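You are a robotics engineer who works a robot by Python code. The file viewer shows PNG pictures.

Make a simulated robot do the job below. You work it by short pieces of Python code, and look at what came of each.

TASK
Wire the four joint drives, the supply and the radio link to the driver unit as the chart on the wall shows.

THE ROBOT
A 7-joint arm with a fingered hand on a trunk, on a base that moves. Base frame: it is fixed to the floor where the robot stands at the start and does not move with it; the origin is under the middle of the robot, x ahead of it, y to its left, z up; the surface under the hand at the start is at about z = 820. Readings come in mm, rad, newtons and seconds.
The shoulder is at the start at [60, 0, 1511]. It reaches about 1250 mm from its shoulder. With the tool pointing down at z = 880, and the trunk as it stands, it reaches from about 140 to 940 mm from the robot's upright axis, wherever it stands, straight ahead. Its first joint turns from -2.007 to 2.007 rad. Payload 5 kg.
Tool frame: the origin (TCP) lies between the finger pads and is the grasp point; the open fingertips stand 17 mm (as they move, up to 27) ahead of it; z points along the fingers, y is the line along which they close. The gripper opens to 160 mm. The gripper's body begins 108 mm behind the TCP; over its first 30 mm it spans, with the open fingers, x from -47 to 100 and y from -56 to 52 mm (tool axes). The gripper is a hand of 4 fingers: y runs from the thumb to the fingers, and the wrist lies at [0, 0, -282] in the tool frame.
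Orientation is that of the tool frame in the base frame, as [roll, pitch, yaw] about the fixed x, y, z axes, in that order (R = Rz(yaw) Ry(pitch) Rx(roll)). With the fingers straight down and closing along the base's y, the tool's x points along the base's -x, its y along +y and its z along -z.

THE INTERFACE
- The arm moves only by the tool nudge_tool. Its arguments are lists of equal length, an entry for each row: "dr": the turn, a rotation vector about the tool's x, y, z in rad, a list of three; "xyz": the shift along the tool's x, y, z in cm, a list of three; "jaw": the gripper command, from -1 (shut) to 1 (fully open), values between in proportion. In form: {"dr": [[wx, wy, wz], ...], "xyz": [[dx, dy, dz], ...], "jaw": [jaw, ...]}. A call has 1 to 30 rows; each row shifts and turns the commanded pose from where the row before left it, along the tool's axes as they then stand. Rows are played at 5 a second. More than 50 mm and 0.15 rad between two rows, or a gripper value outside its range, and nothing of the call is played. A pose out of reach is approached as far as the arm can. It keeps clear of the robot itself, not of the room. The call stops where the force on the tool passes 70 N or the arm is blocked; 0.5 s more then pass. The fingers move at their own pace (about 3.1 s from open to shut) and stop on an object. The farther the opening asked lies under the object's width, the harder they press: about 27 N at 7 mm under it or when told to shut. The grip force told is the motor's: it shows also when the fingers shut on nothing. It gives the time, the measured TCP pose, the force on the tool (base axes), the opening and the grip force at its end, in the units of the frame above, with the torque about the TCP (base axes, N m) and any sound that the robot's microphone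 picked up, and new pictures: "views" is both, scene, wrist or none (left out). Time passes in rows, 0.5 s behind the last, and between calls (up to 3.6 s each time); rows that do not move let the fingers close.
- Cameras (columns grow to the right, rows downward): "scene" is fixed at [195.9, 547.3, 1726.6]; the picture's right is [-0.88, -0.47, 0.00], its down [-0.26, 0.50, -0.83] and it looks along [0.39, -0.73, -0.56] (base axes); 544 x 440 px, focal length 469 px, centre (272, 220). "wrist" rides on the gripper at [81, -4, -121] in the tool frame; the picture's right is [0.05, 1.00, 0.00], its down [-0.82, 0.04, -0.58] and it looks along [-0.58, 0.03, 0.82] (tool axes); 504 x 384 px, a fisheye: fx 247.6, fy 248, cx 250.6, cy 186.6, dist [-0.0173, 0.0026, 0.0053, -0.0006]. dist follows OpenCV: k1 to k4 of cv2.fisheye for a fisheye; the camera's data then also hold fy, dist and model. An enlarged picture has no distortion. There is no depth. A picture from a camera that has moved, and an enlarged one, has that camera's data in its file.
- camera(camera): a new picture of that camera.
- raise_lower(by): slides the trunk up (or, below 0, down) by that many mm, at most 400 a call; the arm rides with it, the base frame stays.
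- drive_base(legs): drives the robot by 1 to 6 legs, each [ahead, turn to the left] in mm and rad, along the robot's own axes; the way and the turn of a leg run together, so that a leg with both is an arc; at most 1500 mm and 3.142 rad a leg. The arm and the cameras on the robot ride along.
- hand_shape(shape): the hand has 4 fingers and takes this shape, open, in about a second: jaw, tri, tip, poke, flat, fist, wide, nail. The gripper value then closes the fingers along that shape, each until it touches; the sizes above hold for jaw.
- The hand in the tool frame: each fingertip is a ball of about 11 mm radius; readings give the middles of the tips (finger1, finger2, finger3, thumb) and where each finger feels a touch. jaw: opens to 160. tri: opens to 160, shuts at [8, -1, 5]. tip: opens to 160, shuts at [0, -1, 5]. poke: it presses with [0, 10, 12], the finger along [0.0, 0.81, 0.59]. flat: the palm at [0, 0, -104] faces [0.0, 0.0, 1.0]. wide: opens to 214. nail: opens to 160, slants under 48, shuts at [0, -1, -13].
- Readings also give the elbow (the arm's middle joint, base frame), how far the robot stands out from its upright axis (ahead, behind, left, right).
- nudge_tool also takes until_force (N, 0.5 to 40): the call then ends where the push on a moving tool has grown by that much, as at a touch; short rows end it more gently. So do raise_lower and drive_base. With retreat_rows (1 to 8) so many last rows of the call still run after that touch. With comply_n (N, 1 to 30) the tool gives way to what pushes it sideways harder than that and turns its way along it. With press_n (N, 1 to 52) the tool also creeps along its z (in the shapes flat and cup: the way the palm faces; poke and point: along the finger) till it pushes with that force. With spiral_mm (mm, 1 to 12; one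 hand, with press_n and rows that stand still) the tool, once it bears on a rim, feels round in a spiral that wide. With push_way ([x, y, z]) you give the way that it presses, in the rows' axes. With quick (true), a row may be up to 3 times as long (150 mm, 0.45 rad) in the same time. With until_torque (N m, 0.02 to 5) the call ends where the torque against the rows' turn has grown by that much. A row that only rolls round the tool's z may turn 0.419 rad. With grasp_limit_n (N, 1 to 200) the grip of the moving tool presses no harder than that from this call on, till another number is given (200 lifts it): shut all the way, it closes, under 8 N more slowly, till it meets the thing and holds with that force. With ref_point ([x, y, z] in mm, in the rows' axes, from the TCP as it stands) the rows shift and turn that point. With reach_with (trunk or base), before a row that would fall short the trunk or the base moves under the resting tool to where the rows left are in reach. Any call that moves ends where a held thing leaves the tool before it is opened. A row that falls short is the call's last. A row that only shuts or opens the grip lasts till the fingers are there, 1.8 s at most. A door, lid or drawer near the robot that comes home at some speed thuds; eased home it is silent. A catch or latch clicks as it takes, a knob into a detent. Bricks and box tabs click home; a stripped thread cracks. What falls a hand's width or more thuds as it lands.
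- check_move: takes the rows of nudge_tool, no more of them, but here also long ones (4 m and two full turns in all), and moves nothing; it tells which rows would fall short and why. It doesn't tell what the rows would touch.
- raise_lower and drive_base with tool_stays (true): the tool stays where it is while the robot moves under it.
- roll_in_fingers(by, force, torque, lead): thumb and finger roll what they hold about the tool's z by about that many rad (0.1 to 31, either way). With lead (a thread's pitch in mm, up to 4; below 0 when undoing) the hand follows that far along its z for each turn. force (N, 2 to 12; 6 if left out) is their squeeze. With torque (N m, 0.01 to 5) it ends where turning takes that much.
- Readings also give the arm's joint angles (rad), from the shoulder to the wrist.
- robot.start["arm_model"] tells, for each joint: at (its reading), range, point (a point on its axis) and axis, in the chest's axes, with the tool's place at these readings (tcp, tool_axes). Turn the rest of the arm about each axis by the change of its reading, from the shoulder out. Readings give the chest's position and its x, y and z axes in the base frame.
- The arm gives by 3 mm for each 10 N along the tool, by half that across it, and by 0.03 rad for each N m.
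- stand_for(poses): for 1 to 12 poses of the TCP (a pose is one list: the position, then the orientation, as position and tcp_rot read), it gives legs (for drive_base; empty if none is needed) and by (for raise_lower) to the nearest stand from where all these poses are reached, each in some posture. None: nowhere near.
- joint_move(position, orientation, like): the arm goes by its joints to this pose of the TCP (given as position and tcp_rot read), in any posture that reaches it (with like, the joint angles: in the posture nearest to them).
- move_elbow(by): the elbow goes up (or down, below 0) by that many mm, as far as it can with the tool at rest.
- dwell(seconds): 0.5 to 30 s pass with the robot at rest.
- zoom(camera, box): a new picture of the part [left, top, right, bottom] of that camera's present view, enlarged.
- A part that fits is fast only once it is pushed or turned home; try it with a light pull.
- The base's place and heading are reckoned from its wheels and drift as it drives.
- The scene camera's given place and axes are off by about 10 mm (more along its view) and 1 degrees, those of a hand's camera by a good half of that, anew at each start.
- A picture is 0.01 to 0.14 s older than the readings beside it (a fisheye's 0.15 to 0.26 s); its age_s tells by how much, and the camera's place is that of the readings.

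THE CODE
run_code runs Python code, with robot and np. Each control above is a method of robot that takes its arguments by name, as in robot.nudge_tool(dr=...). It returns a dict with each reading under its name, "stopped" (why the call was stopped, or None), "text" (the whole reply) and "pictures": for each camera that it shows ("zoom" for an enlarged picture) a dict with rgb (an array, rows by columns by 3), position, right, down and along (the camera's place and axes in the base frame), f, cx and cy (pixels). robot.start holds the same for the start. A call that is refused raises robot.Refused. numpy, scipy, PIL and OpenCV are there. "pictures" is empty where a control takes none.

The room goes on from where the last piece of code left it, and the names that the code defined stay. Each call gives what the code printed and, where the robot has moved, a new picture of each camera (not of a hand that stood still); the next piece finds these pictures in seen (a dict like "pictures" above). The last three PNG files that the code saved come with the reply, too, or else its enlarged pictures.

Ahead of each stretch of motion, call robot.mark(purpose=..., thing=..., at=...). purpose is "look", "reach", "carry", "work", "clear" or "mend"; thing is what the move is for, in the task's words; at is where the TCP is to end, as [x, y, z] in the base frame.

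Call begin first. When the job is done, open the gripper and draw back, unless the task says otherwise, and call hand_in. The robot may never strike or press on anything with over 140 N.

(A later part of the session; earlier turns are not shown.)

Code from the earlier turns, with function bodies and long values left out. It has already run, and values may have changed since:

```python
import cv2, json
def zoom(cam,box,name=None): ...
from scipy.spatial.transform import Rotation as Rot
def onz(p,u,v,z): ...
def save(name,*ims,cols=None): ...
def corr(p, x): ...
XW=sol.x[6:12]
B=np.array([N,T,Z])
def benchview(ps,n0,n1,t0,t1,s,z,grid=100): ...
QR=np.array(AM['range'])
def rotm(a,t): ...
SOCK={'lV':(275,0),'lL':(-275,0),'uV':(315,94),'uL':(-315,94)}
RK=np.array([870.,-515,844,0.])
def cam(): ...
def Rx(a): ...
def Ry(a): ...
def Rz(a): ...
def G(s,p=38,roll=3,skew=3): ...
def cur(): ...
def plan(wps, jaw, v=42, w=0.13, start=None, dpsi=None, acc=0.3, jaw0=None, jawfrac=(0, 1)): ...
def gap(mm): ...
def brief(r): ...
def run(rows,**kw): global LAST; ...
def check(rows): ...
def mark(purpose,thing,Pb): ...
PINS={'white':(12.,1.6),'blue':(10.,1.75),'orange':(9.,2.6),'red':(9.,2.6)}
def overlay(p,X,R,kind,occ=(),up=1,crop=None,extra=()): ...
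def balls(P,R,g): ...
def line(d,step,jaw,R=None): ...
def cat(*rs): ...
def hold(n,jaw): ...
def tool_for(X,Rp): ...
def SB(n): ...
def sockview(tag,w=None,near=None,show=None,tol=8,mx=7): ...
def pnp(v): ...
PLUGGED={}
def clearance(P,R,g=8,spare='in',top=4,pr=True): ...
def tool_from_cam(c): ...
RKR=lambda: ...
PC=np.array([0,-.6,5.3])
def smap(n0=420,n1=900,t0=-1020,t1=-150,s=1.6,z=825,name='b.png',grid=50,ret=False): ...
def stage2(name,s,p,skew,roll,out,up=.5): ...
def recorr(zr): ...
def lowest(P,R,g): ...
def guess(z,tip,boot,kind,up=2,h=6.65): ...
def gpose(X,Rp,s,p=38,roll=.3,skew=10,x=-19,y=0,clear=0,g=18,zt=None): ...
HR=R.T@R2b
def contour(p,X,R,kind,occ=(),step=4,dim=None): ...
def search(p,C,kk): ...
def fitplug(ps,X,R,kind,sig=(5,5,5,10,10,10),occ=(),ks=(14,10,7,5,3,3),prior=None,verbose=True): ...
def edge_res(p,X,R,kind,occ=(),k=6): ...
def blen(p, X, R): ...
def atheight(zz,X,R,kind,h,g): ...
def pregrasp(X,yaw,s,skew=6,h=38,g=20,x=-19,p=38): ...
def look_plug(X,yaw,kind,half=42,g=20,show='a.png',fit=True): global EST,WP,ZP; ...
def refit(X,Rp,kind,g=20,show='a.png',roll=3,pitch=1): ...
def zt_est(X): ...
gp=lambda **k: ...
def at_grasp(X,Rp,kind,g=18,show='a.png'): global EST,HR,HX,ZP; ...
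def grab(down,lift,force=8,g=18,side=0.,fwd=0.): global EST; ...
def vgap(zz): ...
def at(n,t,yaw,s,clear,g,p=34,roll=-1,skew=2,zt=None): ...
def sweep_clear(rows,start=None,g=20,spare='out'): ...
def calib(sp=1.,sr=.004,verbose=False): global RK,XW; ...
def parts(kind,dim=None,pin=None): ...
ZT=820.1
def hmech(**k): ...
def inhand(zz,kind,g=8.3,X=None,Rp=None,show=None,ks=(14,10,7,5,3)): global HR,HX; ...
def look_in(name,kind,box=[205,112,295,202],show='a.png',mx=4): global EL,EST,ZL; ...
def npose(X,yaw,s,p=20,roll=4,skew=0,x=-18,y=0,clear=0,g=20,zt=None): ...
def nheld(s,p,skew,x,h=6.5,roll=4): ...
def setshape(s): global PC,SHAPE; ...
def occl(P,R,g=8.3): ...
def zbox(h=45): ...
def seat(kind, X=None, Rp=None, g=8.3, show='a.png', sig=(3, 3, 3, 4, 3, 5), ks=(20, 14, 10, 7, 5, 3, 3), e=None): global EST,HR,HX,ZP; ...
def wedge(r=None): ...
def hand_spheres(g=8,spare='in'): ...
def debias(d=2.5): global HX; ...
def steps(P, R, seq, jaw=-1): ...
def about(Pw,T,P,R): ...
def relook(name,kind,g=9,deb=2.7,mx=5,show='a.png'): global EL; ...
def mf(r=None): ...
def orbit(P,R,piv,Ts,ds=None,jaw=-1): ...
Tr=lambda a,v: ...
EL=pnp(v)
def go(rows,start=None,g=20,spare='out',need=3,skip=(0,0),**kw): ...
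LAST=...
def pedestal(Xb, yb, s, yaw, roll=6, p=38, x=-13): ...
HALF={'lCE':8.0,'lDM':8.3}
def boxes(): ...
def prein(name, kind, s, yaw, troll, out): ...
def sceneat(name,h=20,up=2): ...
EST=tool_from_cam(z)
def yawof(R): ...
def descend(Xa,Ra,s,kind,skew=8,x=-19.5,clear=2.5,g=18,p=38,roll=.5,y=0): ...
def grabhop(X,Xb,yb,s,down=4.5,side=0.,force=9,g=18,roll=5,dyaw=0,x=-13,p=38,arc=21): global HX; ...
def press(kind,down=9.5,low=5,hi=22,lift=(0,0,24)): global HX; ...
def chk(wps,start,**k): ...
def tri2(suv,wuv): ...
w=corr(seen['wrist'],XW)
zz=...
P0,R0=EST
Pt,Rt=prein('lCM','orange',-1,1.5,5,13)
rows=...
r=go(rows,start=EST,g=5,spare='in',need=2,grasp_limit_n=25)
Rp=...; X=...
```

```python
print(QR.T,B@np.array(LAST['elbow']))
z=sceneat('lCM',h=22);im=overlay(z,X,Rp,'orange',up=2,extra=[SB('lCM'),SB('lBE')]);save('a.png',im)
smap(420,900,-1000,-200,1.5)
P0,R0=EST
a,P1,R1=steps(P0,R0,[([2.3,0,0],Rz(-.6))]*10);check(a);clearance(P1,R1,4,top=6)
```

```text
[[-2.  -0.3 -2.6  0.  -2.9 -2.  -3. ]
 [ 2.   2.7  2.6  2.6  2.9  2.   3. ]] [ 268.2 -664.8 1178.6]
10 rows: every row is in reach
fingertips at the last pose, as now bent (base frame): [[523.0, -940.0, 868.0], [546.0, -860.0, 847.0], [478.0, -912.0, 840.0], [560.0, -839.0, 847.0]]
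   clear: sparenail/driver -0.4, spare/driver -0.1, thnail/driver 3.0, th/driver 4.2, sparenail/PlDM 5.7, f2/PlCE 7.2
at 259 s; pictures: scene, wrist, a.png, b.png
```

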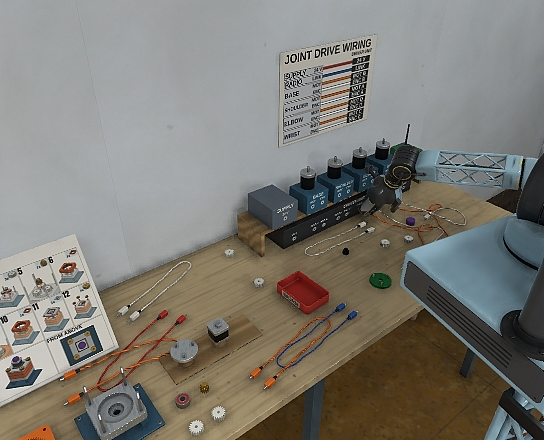

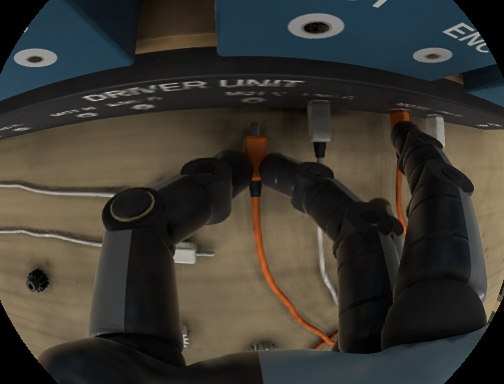

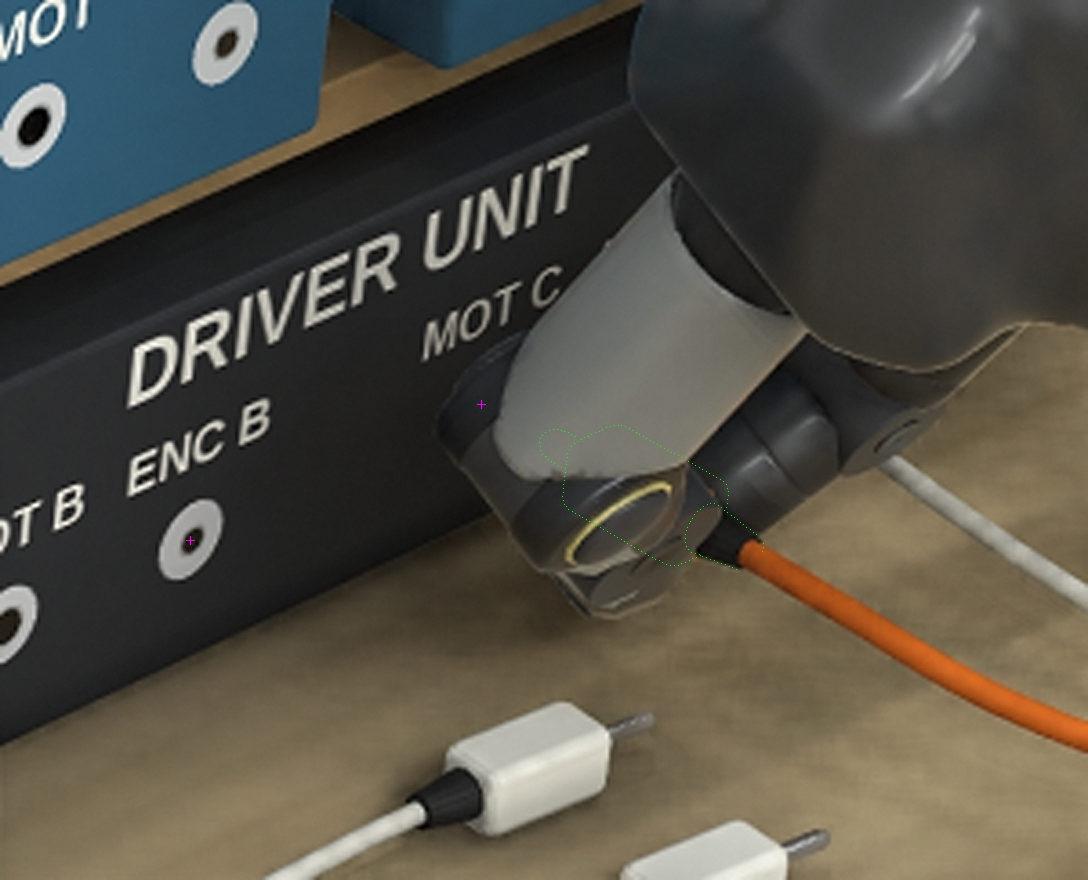

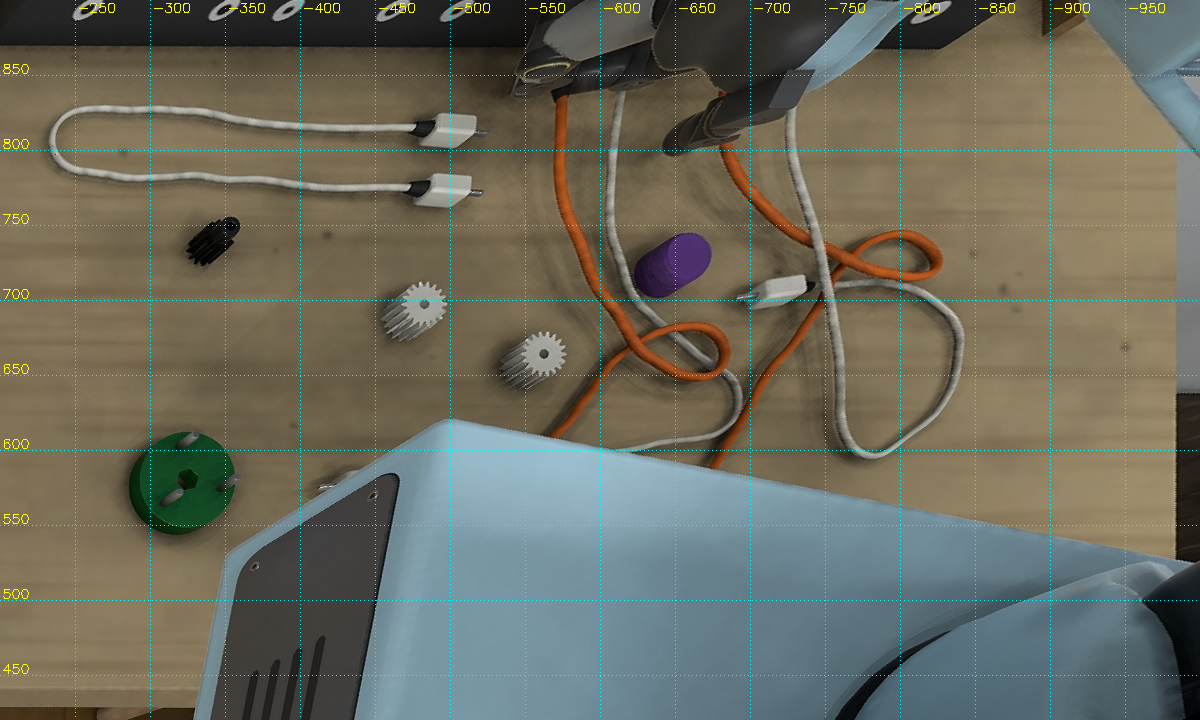

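```python
def enter(name,kind,s,yaw,depth,dz=0.,dy=0.,uf=3,pitch=0.,**kw):
    P0,R0=EST;Rp=R0@HR;roll=Rot.from_matrix(Rp).as_euler('xyz',degrees=True)[0]
    Rt=RKR()@Rz(s*yaw)@Ry(pitch)@Rx(roll);L=PINS[kind][0]
    Pt,Rtool=tool_for(SB(name)+[-2.5,dy,dz]-L*Rt[:,0],Rt)
    a=plan([(Pt+[-1.5,0,0],Rtool),(Pt,Rtool)],-1,start=(P0,R0),v=4.5,acc=.5)
    n=int(np.ceil((depth+2.5)/1.1));b,P1,R1=steps(Pt,Rtool,[([(depth+2.5)/n,0,0],None)]*n)
    clearance(P1,R1,5);mark('work','%s plug into socket %s'%(kind,LABEL[name]),P1)
    r=run(cat(a,b,hold(2,-1)),until_force=uf,**kw);mf();wedge();return r
LABEL={'lV':'24 V','lL':'LINK','uV':'SUPPLY 24 V','uL':'RADIO LINK'}
for k in SOCK:
    if k not in LABEL: LABEL[k]=({'M':'MOT ','E':'ENC '}[k[2]]+k[1]) if k[0]=='l' else {'B':'BASE','S':'SHOULDER','E':'ELBOW','W':'WRIST'}[k[1]]+{'M':' MOT','E':' ENC'}[k[2]]
r=enter('lCM','orange',-1,2.5,2.8,uf=4)
X,Rp=relook('lCM','orange',g=4,deb=0)
```

```text
clear: sparenail/driver -1.4, spare/driver -0.4, sparenail/PlDM 6.0, f2/PlCE 8.3
t 261.2 P [ 843.4 -546.6  851.7] psi 175.5 F [-2.  -0.   0.7] gap 4.3 24.9 q [ 1.2   1.85  1.31  1.77  0.86 -1.01 -0.9 ] ch 1344.7 stopped: stopped in row 11: the force on the tool changed by as much as was asked; the commanded pose now lies on the row's line, as far along as the tool got
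   > mean force: [-3.82, 1.39, 0.93]
   > touch: [[39.3, 93.6, 8.6], [0.2, 6.9, 4.9], -, [0.7, -6.1, 3.4]]
   > joints allow a turn about the tool's z of: [0.0, -6.109]
   > stopped in row 11: the force on the tool changed by as much as was asked; the commanded pose now lies on the row's line, as far along as the tool got
   mean F (bench) [-4.  -0.3  0.9]
   wedge: f2 x 6 z 9 deg (r 4.1) | th x 9 z 3 deg (r 6.6)
pnp ['lCM', 'uEM'] cost 20.2 shift [1.2 0.1 0.2] turn [-0.06  0.12 -0.02]
plug [ 865.7 -548.7  845.7] rpy [-1.1 -2.9 -2.3] | pinch in plug axes [-18.9   1.5   1.2] tool y in plug axes (skew,roll) 3.1 3.8 tilt 25.9 | tool [ 844.3 -546.4  850.5]
tip-socket [2.  0.1 1.8] face gap 7.5
at 261 s; pictures: scene, wrist, a.png
```

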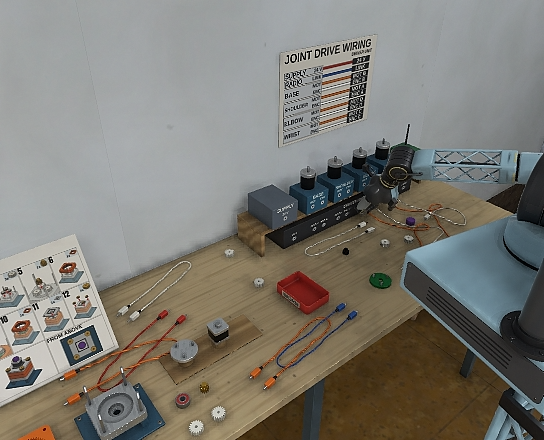

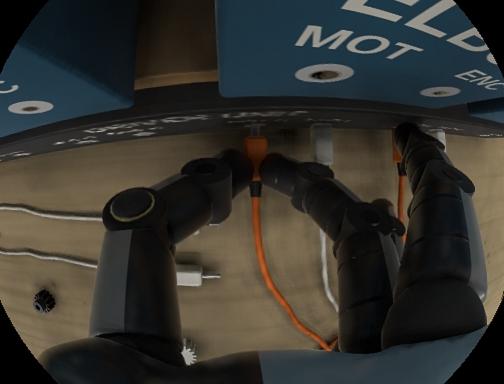

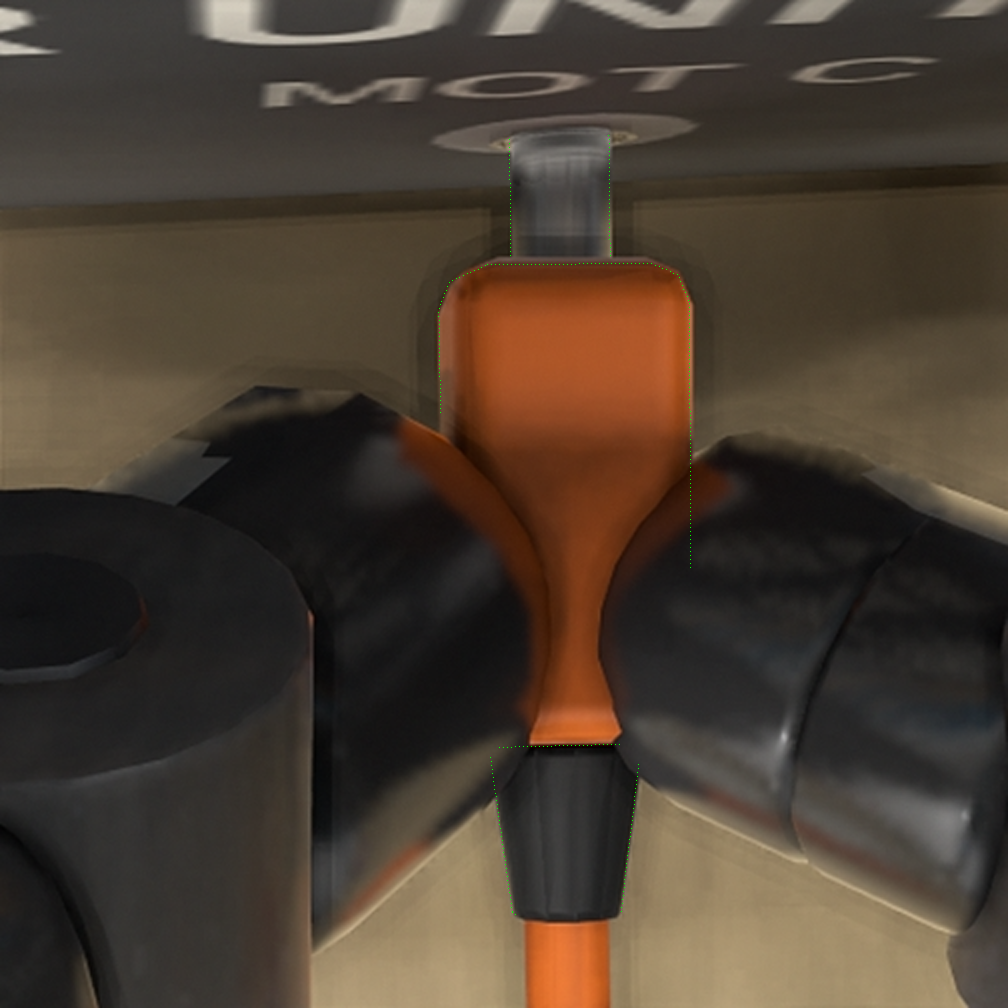

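```python
P0,R0=EST
a,P1,R1=steps(P0,R0,[([.45,-.6,0],Rz(-.95))]*5)
r=run(cat(a,hold(2,-1)),grasp_limit_n=10);mf();wedge()
def relook2(name,kind,g=4,show='a.png'):
    # pin partly hidden: keep pitch and height as known
    global EL
    v=sockview(name,near=name,mx=5);EL=pnp(v)
    X,Rp=seat(kind,g=g,sig=(2,2,.3,2,.3,6),e=EL,show=show)
    print('tip-socket',X+PINS[kind][0]*Rp[:,0]-SB(name),'face gap %.1f'%((SB(name)-X)@RKR()[:,0]));return X,Rp
HR=HR@Ry(3);HX=PC-HR@np.array([-19,1.5,2.2])
X,Rp=relook2('lCM','orange')
```

```text
t 262.7 P [ 843.2 -547.4  851.4] psi 171.2 F [-4.4  3.4  0.4] gap 4.5 9.9 q [ 1.19  1.86  1.32  1.77  0.83 -1.05 -0.82] ch 1344.7 stopped: None
   > mean force: [-3.16, 4.43, -0.02]
   > touch: [-, [-0.4, 6.9, 4.8], -, [1.5, -7.4, 4.7]]
   > joints allow a turn about the tool's z of: [0.0, -6.283]
   mean F (bench) [-4.7  2.7 -0. ]
   wedge: f2 x -9 z -18 deg (r 3.9) | th x 17 z 10 deg (r 6.7)
pnp ['uEM'] cost 0.0 shift [-0.  -0.1  0. ] turn [-0.  0.  0.]
plug [ 865.8 -548.7  844.2] rpy [-0.1  0.1 -1.5] | pinch in plug axes [-18.5   1.1   2.2] tool y in plug axes (skew,roll) 8.5 4.3 tilt 28.4 | tool [ 844.8 -547.   851.1]
tip-socket [ 2.1  0.2 -0.2] face gap 7.4
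at 263 s; pictures: scene, wrist, a.png
```

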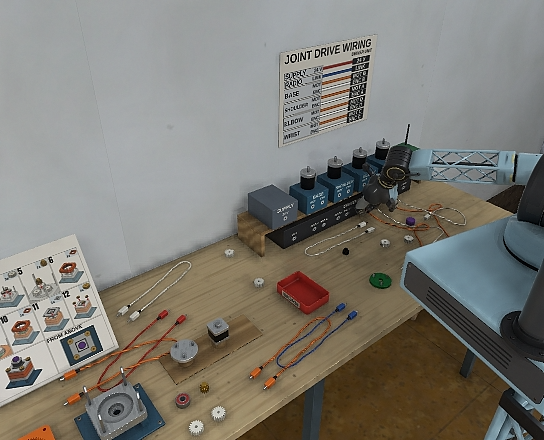

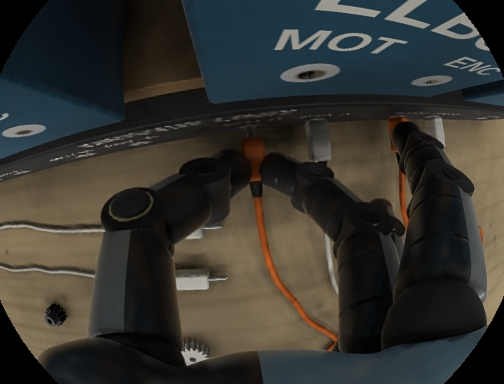

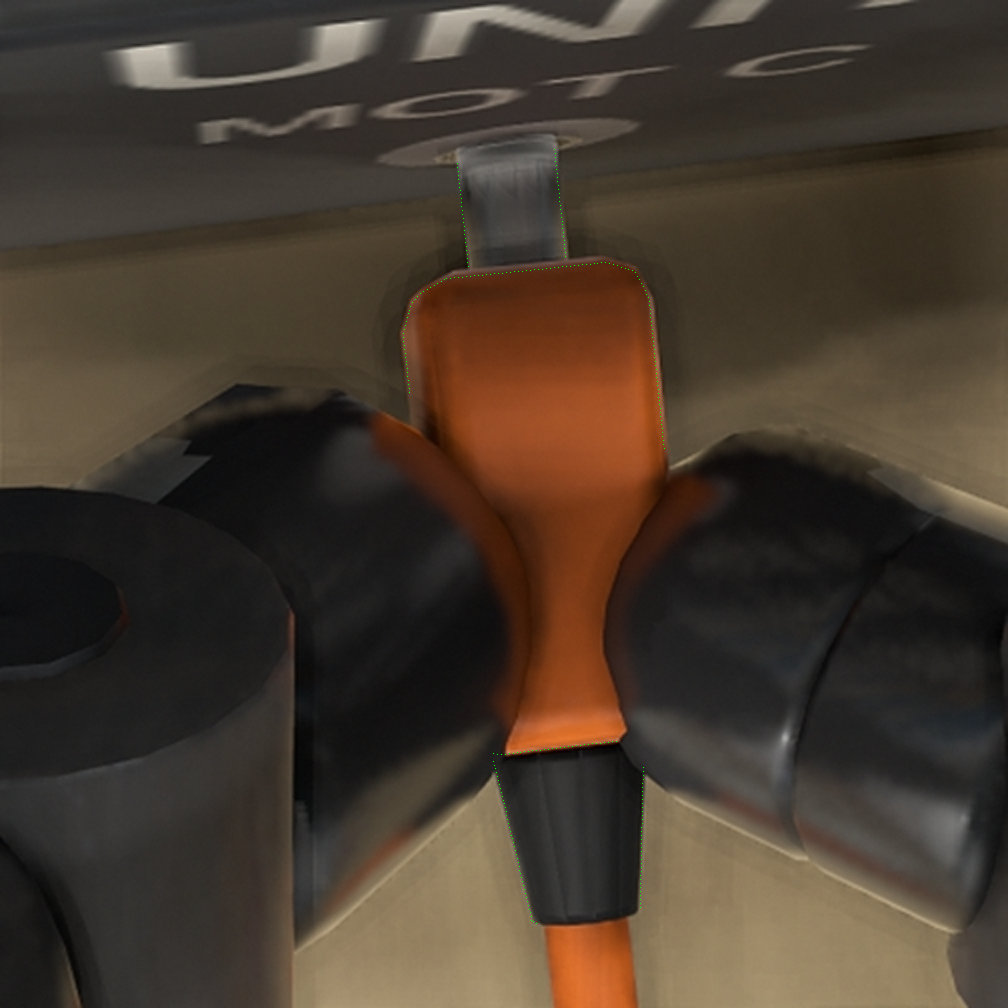

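```python
P0,R0=EST
a,P1,R1=steps(P0,R0,[([.3,.6,0],None)]*2+[([1.25,0,0],None)]*10)
r=run(cat(hold(1,-1),a,hold(2,-1)),grasp_limit_n=27);mf();wedge();print(B@np.array(r['ft_torque']))
X,Rp=relook2('lCM','orange')
```

```text
t 265.8 P [ 852.3 -547.8  851.1] psi 171.0 F [-21.9   3.2  -0.3] gap 5.2 27.1 q [ 1.17  1.87  1.33  1.75  0.83 -1.05 -0.82] ch 1346.2 stopped: None
   > mean force: [-17.52, 10.88, -0.01]
   > touch: [[37.8, 92.9, 8.5], [0.2, 6.7, 4.3], -, [1.3, -6.0, 3.7]]
   > joints allow a turn about the tool's z of: [0.0, -6.283]
   > heard: snap
   mean F (bench) [-20.4   2.7  -0. ]
   wedge: f2 x 0 z -6 deg (r 5.1) | th x 13 z 17 deg (r 7.4)
[-0.   0.  -0.1]
pnp [] cost 0.0 shift [0. 0. 0.] turn [0. 0. 0.]
plug [ 872.2 -547.1  844. ] rpy [ 1.7  0.3 -0.9] | pinch in plug axes [-17.4   1.6   2.1] tool y in plug axes (skew,roll) 9.4 6.2 tilt 28.4 | tool [ 852.2 -545.1  850.9]
tip-socket [ 8.5  1.9 -0.4] face gap 1.0
at 266 s; pictures: scene, wrist, a.png
```

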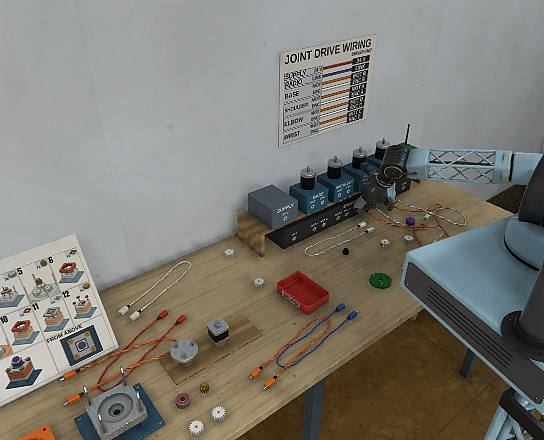

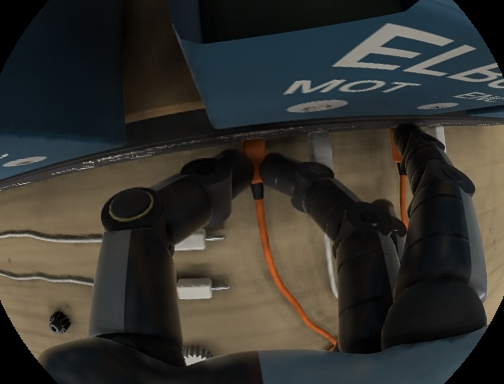

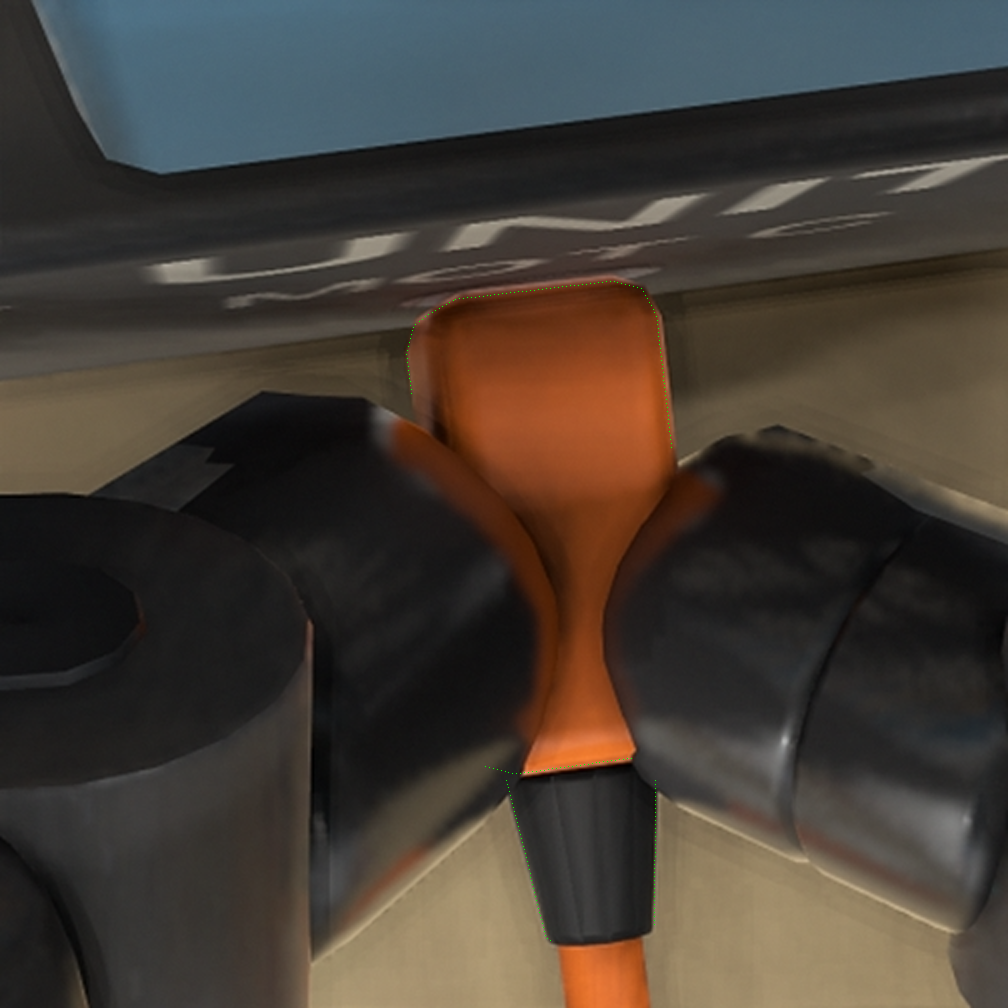

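```python
def pulltest(name,kind,F=None,target=5.5,k=2.1,klat=1.1):
    P0,R0=cur();F=mf() if F is None else F
    d=np.array([-(target-F[0])/k,np.clip(F[1]/klat,-3,3)*.7,np.clip(F[2]/2.5,-2,2)*.7])
    z1=zoom('wrist',zbox(32));z1=z1['rgb']
    r=run(cat(line(d,3,-1,R0),hold(2,-1)));F=mf();z2=zoom('wrist',zbox(32))['rgb'];save('a.png',z1,z2);return F
F=pulltest('lCM','orange')
```

```text
mean F (bench) [-20.4   2.7  -0. ]
t 267.3 P [ 849.3 -546.8  850.7] psi 171.0 F [ 7.3 -0.6  0.8] gap 4.2 27.2 q [ 1.18  1.86  1.32  1.76  0.82 -1.05 -0.81] ch 1345.3 stopped: None
   > mean force: [5.56, -3.61, 1.2]
   > touch: [-, [-0.2, 7.2, 4.5], -, [-0.7, -5.8, 3.9]]
   > joints allow a turn about the tool's z of: [0.0, -6.283]
   mean F (bench) [ 6.5 -1.   1.2]
at 267 s; pictures: scene, wrist, a.png
```

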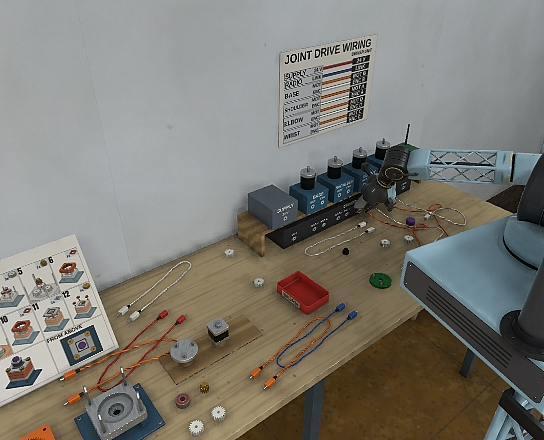

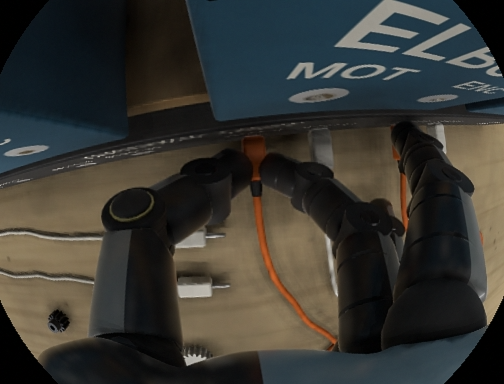

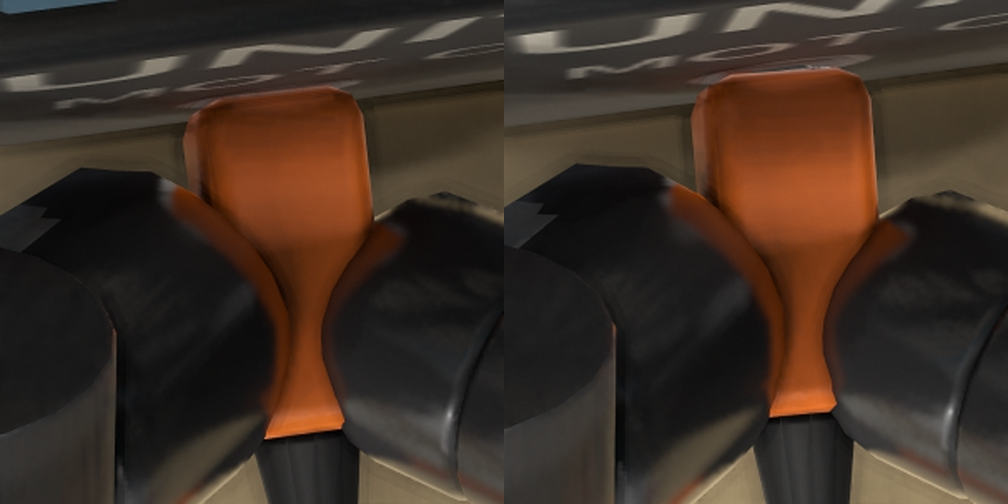

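```python
PLUGGED['lCM']='O3';HALF['lCM']=6.8
def release(name,s,to,Rto,via=None,g=18,need=2,side=0.,dpsi=None,v=38):
    P0,R0=cur();F=B@np.array(LAST.get('mean force',LAST['force']))
    d=np.array([F[0]/2.1*.8,0,0])+side*R0[:,1];up=-R0[:,2]*[0,1,1];up/=np.linalg.norm(up)
    P1=P0+d*[0,1,1]+2*up
    mark('clear','plug in '+LABEL[name],to)
    rows=cat(line(d,9,gap(g),R0),line(2*up,3,gap(g),R0),plan([(P1+22*up+[-6,0,0],R0)]+(via or [])+[(to,Rto)],gap(max(g,19)),start=(P1,R0),v=v,dpsi=dpsi))
    return go(rows,g=g,spare='out',need=need,skip=(4,0))
r=release('lCM',-1,np.array([590,-560,985.]),Rz(105)@G(-1,25,2,0),via=[([760,-550,935],Rz(8)@cur()[1])])
w=corr(cam(),XW)
zs=[corr(zoom('wrist',[a,b,a+150,b+130]),XW) for a in(30,175,320) for b in(0,120,240)]
save('b.png',benchview(zs,430,880,-900,-280,2.2,825,grid=50))
```

```text
path clearance [1, 1, 2, 13, 37, 69, 91, 99, 100, 99, 98, 97, 98, 98, 100, 104, 110, 117, 126, 129, 134, 138, 140]
t 274.5 P [ 590.  -558.   985.2] psi -74.8 F [ 0.3 -0.1  0. ] gap 19.1 0.1 q [ 0.79  0.88  0.23  1.82  0.07  0.82 -1.12] ch 1345.1 stopped: None
   > joints allow a turn about the tool's z of: [4.887, -2.793]
at 275 s; pictures: scene, wrist, b.png
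```

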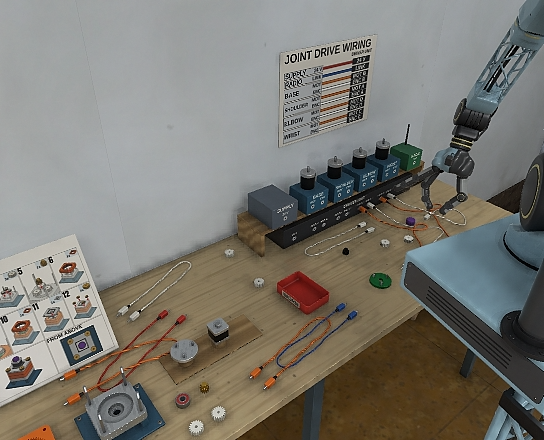

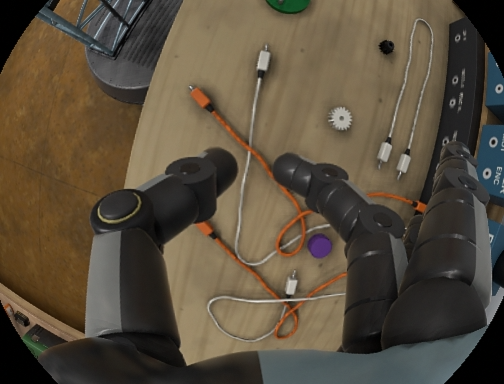

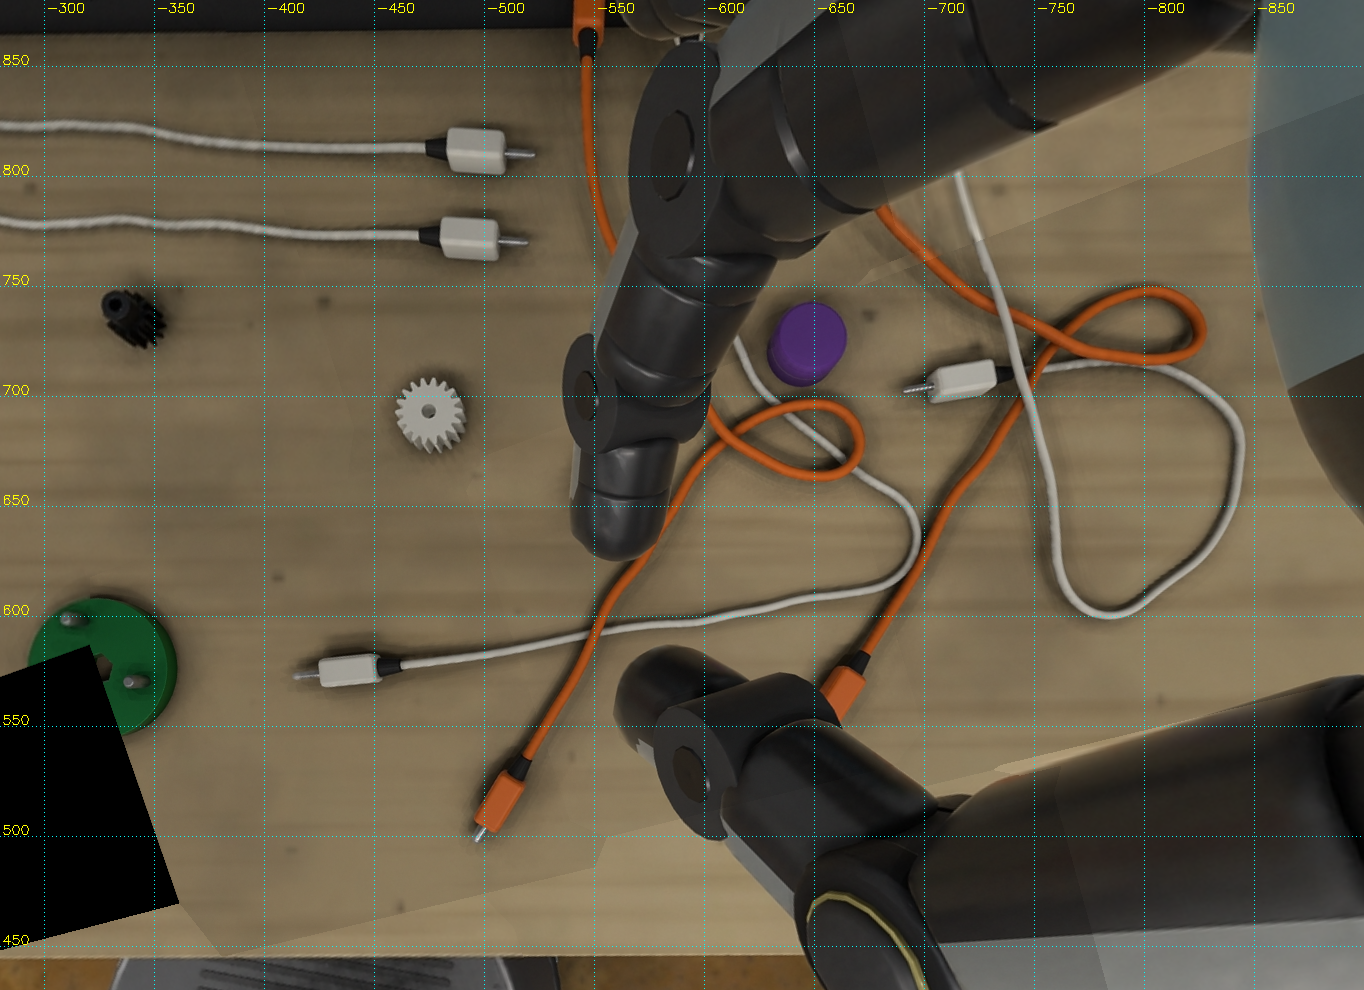

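```python
def topclear(P,R,g,spare='in'):
    C,rr,nm=hand_spheres(g,spare);W=(C@R.T+P-RK[:3])@rotm([0,0,1],RK[3]);best=(1e9,'')
    for k,b in boxes().items():
        if k.startswith('mot'):
            c=int(k[3:]);q=np.c_[np.hypot(W[:,0]-45,W[:,1]-c)-23,np.maximum(137-W[:,2],W[:,2]-215)]
        else: b=np.array(b,float);q=np.maximum(b[:,0]-W,W-b[:,1])
        d=np.linalg.norm(np.maximum(q,0),axis=1)+np.minimum(q.max(1),0)-rr;i=d.argmin()
        if d[i]<best[0]: best=(d[i],nm[i]+'/'+k)
    return best
setshape('nail')
for s in(-1,1):
  for name in('uWE','uWM','uL','uV'):
    for p in(18,24,30):
        o=[]
        for ro in(24,28,32,36,42):
            hx,hr=nheld(s,p,3,-20,h=6,roll=3);Rt=RKR()@Rx(s*(ro-3))@hr.T;P=SB(name)-Rt@hx;b=topclear(P,Rt,7);o.append('%d:%5.1f %-14s'%(ro,*b))
        print(s,name,p,' '.join(o))
setshape('tip')
```

```text
-1 uWE 18 24:-14.1 spare/radio    28: -8.0 spare/radio    32: -2.0 spare/radio    36:  3.7 spare/radio    42:  3.8 cam/mot-60    
-1 uWE 24 24:-10.8 spare/radio    28: -4.8 spare/radio    32:  1.0 spare/radio    36:  6.6 spare/radio    42:  7.0 th/drv-180    
-1 uWE 30 24: -7.5 spare/radio    28: -1.6 spare/radio    32:  4.1 spare/radio    36:  7.1 th/drv-180     42:  7.1 th/drv-180    
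-1 uWM 18 24:  6.9 th/drv-180     28:  0.7 cam/mot-60     32: -7.6 cam/mot-60     36:-14.0 cam/mot-60     42:-22.4 cam/mot-60    
-1 uWM 24 24:  7.0 th/drv-180     28:  7.0 th/drv-180     32:  1.4 cam/mot-60     36: -4.6 cam/mot-60     42: -6.5 cam/mot-60    
-1 uWM 30 24:  7.1 th/drv-180     28:  7.1 th/drv-180     32:  7.1 th/drv-180     36:  7.1 th/drv-180     42:  7.1 th/drv-180    
-1 uL 18 24:  6.9 th/radio       28:  6.9 th/radio       32:  6.9 th/radio       36:  6.9 th/radio       42: -1.6 cam/mot-180   
-1 uL 24 24:  7.0 th/radio       28:  7.0 th/radio       32:  7.0 th/radio       36:  7.0 th/radio       42:  5.2 cam/mot-180   
-1 uL 30 24:  7.1 th/radio       28:  7.1 th/radio       32:  7.1 th/radio       36:  7.1 th/radio       42:  7.1 th/radio      
-1 uV 18 24:-10.0 sparenail/drv180 28: -7.0 sparenail/drv180 32: -0.3 sparenail/drv180 36:  6.2 sparenail/drv180 42:  6.9 th/supply     
-1 uV 24 24: -9.1 sparenail/drv180 28: -4.0 sparenail/drv180 32:  2.6 sparenail/drv180 36:  7.0 th/supply      42:  7.0 th/supply     
-1 uV 30 24: -7.5 sparenail/drv180 28: -0.8 sparenail/drv180 32:  5.7 sparenail/drv180 36:  7.1 th/supply      42:  7.1 th/supply     
1 uWE 18 24: -4.9 sparenail/drv-60 28: -2.6 sparenail/drv-60 32:  0.5 sparenail/drv-60 36:  6.9 th/drv-180     42:  6.9 th/drv-180    
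1 uWE 24 24: -3.6 sparenail/drv-60 28: -1.0 sparenail/drv-60 32:  3.8 sparenail/drv-60 36:  7.0 th/drv-180     42:  7.0 th/drv-180    
1 uWE 30 24: -2.2 sparenail/drv-60 28:  0.6 sparenail/drv-60 32:  7.1 th/drv-180     36:  7.1 th/drv-180     42:  7.1 th/drv-180    
1 uWM 18 24:-14.1 spare/drv-60   28: -8.0 spare/drv-60   32: -2.0 spare/drv-60   36:  3.7 spare/drv-60   42:  6.9 th/drv-180    
1 uWM 24 24:-10.8 spare/drv-60   28: -4.8 spare/drv-60   32:  1.0 spare/drv-60   36:  4.6 sparenail/mot-60 42:  7.0 th/drv-180    
1 uWM 30 24: -7.5 spare/drv-60   28: -1.6 spare/drv-60   32:  3.2 sparenail/mot-60 36:  5.1 sparenail/mot-60 42:  7.1 th/drv-180    
1 uL 18 24:-10.0 sparenail/drv-180 28: -7.0 sparenail/drv-180 32: -0.3 sparenail/drv-180 36:  6.2 sparenail/drv-180 42:  6.9 th/radio      
1 uL 24 24: -9.1 sparenail/drv-180 28: -4.0 sparenail/drv-180 32:  2.6 sparenail/drv-180 36:  7.0 th/radio       42:  7.0 th/radio      
1 uL 30 24: -7.5 sparenail/drv-180 28: -0.8 sparenail/drv-180 32:  5.7 sparenail/drv-180 36:  7.1 th/radio       42:  7.1 th/radio      
1 uV 18 24:  6.9 th/supply      28:  6.9 th/supply      32:  6.9 th/supply      36:  6.9 th/supply      42:  6.9 th/supply     
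1 uV 24 24:  7.0 th/supply      28:  7.0 th/supply      32:  7.0 th/supply      36:  7.0 th/supply      42:  7.0 th/supply     
1 uV 30 24:  7.1 th/supply      28:  7.1 th/supply      32:  7.1 th/supply      36:  7.1 th/supply      42:  7.1 th/supply
at 275 s; pictures: none, as the robot has not moved
```

```python
setshape('nail');LAST=robot.hand_shape(shape='nail');brief(LAST)
Xa=np.array([553,-652,826.6])
P,R=npose(Xa,147,-1,p=21,roll=3.5,skew=11,x=-19,g=20,clear=42)
mark('reach','free plug of the orange MOT D cable',P)
P0,R0=cur()
rows=plan([(P+[0,0,25],R),(P,R)],gap(21),v=16,w=.075)
r=go(rows,g=80,need=10)
z=corr(zoom('wrist',[190,125,310,245]),XW);EST=tool_from_cam(z);ZP=z;save('a.png',cv2.resize(z['rgb'],None,fx=2,fy=2))
```

```text
t 275.4 P [ 590.1 -557.8  985.3] psi -74.8 F [0.7 1.5 0.4] gap 159.0 0.0 q [ 0.79  0.88  0.23  1.82  0.07  0.82 -1.12] ch 1345.1 stopped: None
path clearance [144, 146, 149, 147, 140, 132, 122, 110, 97, 83, 68, 54, 45, 40]
t 278.7 P [ 565.1 -658.9  862.1] psi -43.3 F [-0.1 -0.6 -0.1] gap 22.4 0.1 q [ 0.81  1.14  0.21  1.56 -0.23  0.84 -1.51] ch 1345.2 stopped: None
   > joints allow a turn about the tool's z of: [5.411, -2.094]
at 279 s; pictures: scene, wrist, a.png
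```

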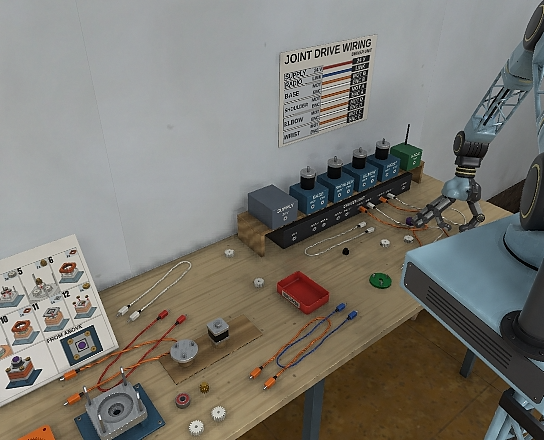

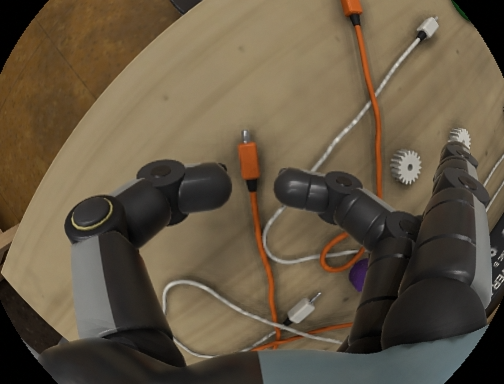

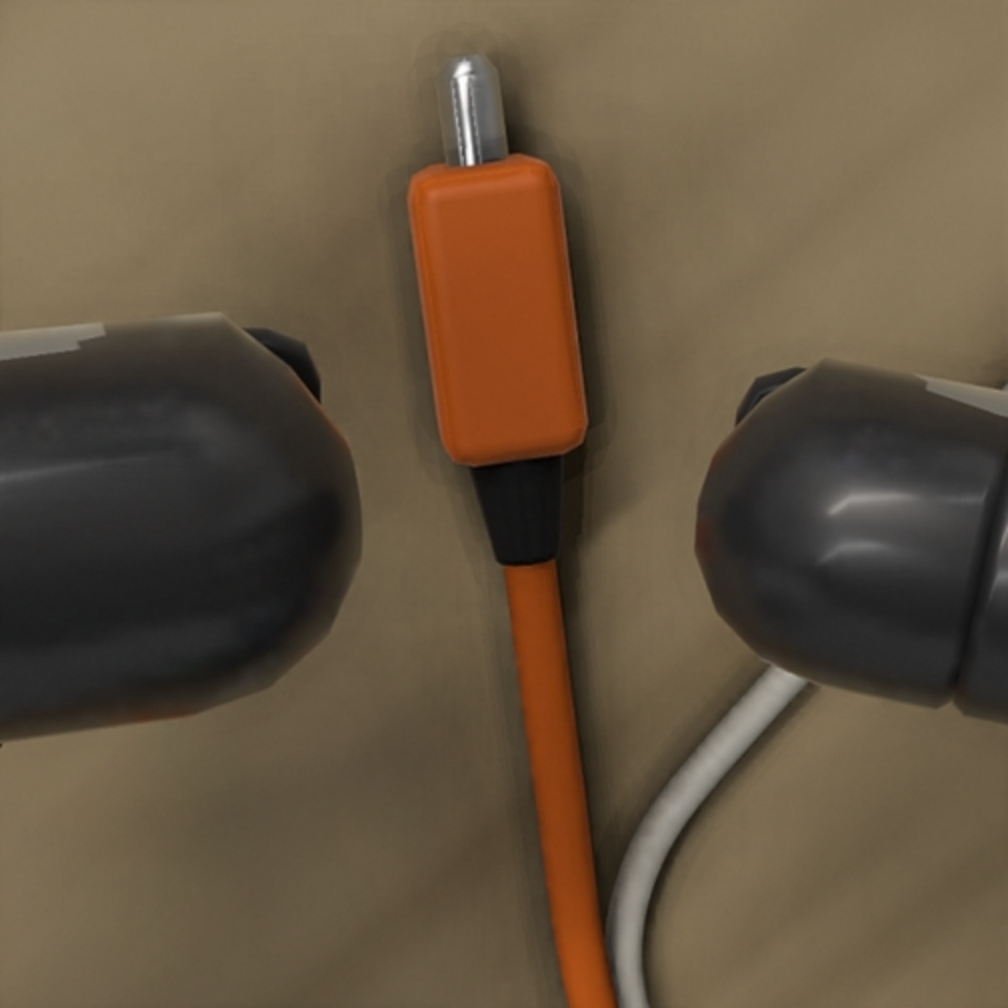

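```python
Xa,Ra=guess(z,(467,55),(528,565),'orange');Xa,Ra=refit(Xa,Ra,'orange',22,show=None)
w=corr(seen['wrist'],XW);print('gear1',B@onz(w,406.5,167,833))
OBST={'cap':(716,-641,15.5,22),'gear1':(655,-553,16,15),'gear2':(688,-474,16,15),'pinion':(730,-337,11,25),'disc':(577,-325,35,28),'gear3':(785,-20,16,15),'gear4':(945,-40,16,15),'motor':(660,180,30,95),'carrier':(660,275,34,75),'bearing':(570,338,17,20),'brass':(570,283,13,25),'gear5':(497,345,17,15),'gear6':(497,290,17,15)}
OBOX={'tray':((603,740),(-152,-48),(820,858)),'board':((622,712),(76,327),(820,832)),'gearbox':((550,685),(390,542),(820,905)),'easel':((800,1030),(380,800),(820,1150))}
def obst(P,R,g,spare='both',pr=True):
    C,rr,nm=hand_spheres(g,spare);W=C@R.T+P;o=[]
    for k,(n_,t_,r_,h_) in OBST.items():
        q=np.c_[np.hypot(W[:,0]-n_,W[:,1]-t_)-r_,W[:,2]-ZT-h_];d=np.linalg.norm(np.maximum(q,0),axis=1)+np.minimum(q.max(1),0)-rr;o.append((d.min(),nm[d.argmin()]+'/'+k))
    for k,b in OBOX.items():
        b=np.array(b,float);q=np.maximum(b[:,0]-W,W-b[:,1]);d=np.linalg.norm(np.maximum(q,0),axis=1)+np.minimum(q.max(1),0)-rr;o.append((d.min(),nm[d.argmin()]+'/'+k))
    o.sort()
    if pr: print('   things:',', '.join('%s %.1f'%(b,a) for a,b in o[:3]))
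    return o[0][0]
def sweep_clear(rows,start=None,g=20,spare='out'):
    p,R=start or cur();m=[];o=[]
    for d,x in zip(rows['dr'],rows['xyz']):
        p=p+R@np.array(x)*10;R=R@Rot.from_rotvec(d).as_matrix();m.append(topclear(p,R,g,spare)[0]);o.append(obst(p,R,g,spare,pr=False))
    print('path clearance',np.round(m).astype(int).tolist(),'things min %.0f at row %d'%(min(o),np.argmin(o)));return np.minimum(m,np.array(o)+0)
Xa[2]=826.6
for sk in(4,7,10):
    P,R=npose(Xa,yawof(Ra),-1,p=21,roll=3.5,skew=sk,x=-19,g=20,clear=0);print(sk,end='');obst(P,R,20)
```

```text
plug [ 554.4 -651.4  825.1] rpy [ -1.9   0.2 145.7] z by length 829.0 tool z cam/read 862.9 862.1
gear1 [ 655.7 -559.3  833. ]
4   things: sparenail/gear1 5.8, spare/cap 38.3, sparenail/gear2 70.7
7   things: spare/gear1 9.7, spare/cap 33.9, sparenail/gear2 70.0
10   things: spare/gear1 8.0, spare/cap 29.0, sparenail/gear2 69.1
at 279 s; pictures: none, as the robot has not moved
```

```python
def ndescend(Xa,Ra,s,kind,skew=4,x=-19.5,clear=3,g=20,p=21,roll=3.5,y=0):
    P,R=npose(Xa,yawof(Ra),s,p=p,roll=roll,skew=skew,x=x,y=y,clear=clear,g=g);P0,R0=EST
    mark('reach',THING,P)
    rows=plan([(P+[0,0,18],R),(P,R)],gap(g),start=(P0,R0),v=22)
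    r=go(rows,start=EST,g=g,need=0)
    return seat(kind,Xa,Ra,g=g,sig=(4,4,.7,3,2,4))
THING='free plug of the orange MOT D cable'
X,Rp=ndescend(Xa,Ra,-1,'orange',skew=7)
```

```text
path clearance [36, 23, 10, 3] things min 12 at row 3
t 280.0 P [ 567.8 -656.8  822.7] psi -41.1 F [-0.3 -0.3 -0.1] gap 20.7 0.1 q [ 0.78  1.21  0.19  1.53 -0.26  0.81 -1.51] ch 1345.1 stopped: None
   > joints allow a turn about the tool's z of: [5.411, -1.92]
plug [ 552.2 -649.7  826.3] rpy [ -3.1  -0.5 145.9] | pinch in plug axes [-21.3  -1.    9.2] tool y in plug axes (skew,roll) 7.5 0.1 tilt 19.8 | tool [ 567.5 -657.2  823. ]
at 280 s; pictures: scene, wrist, a.png
```

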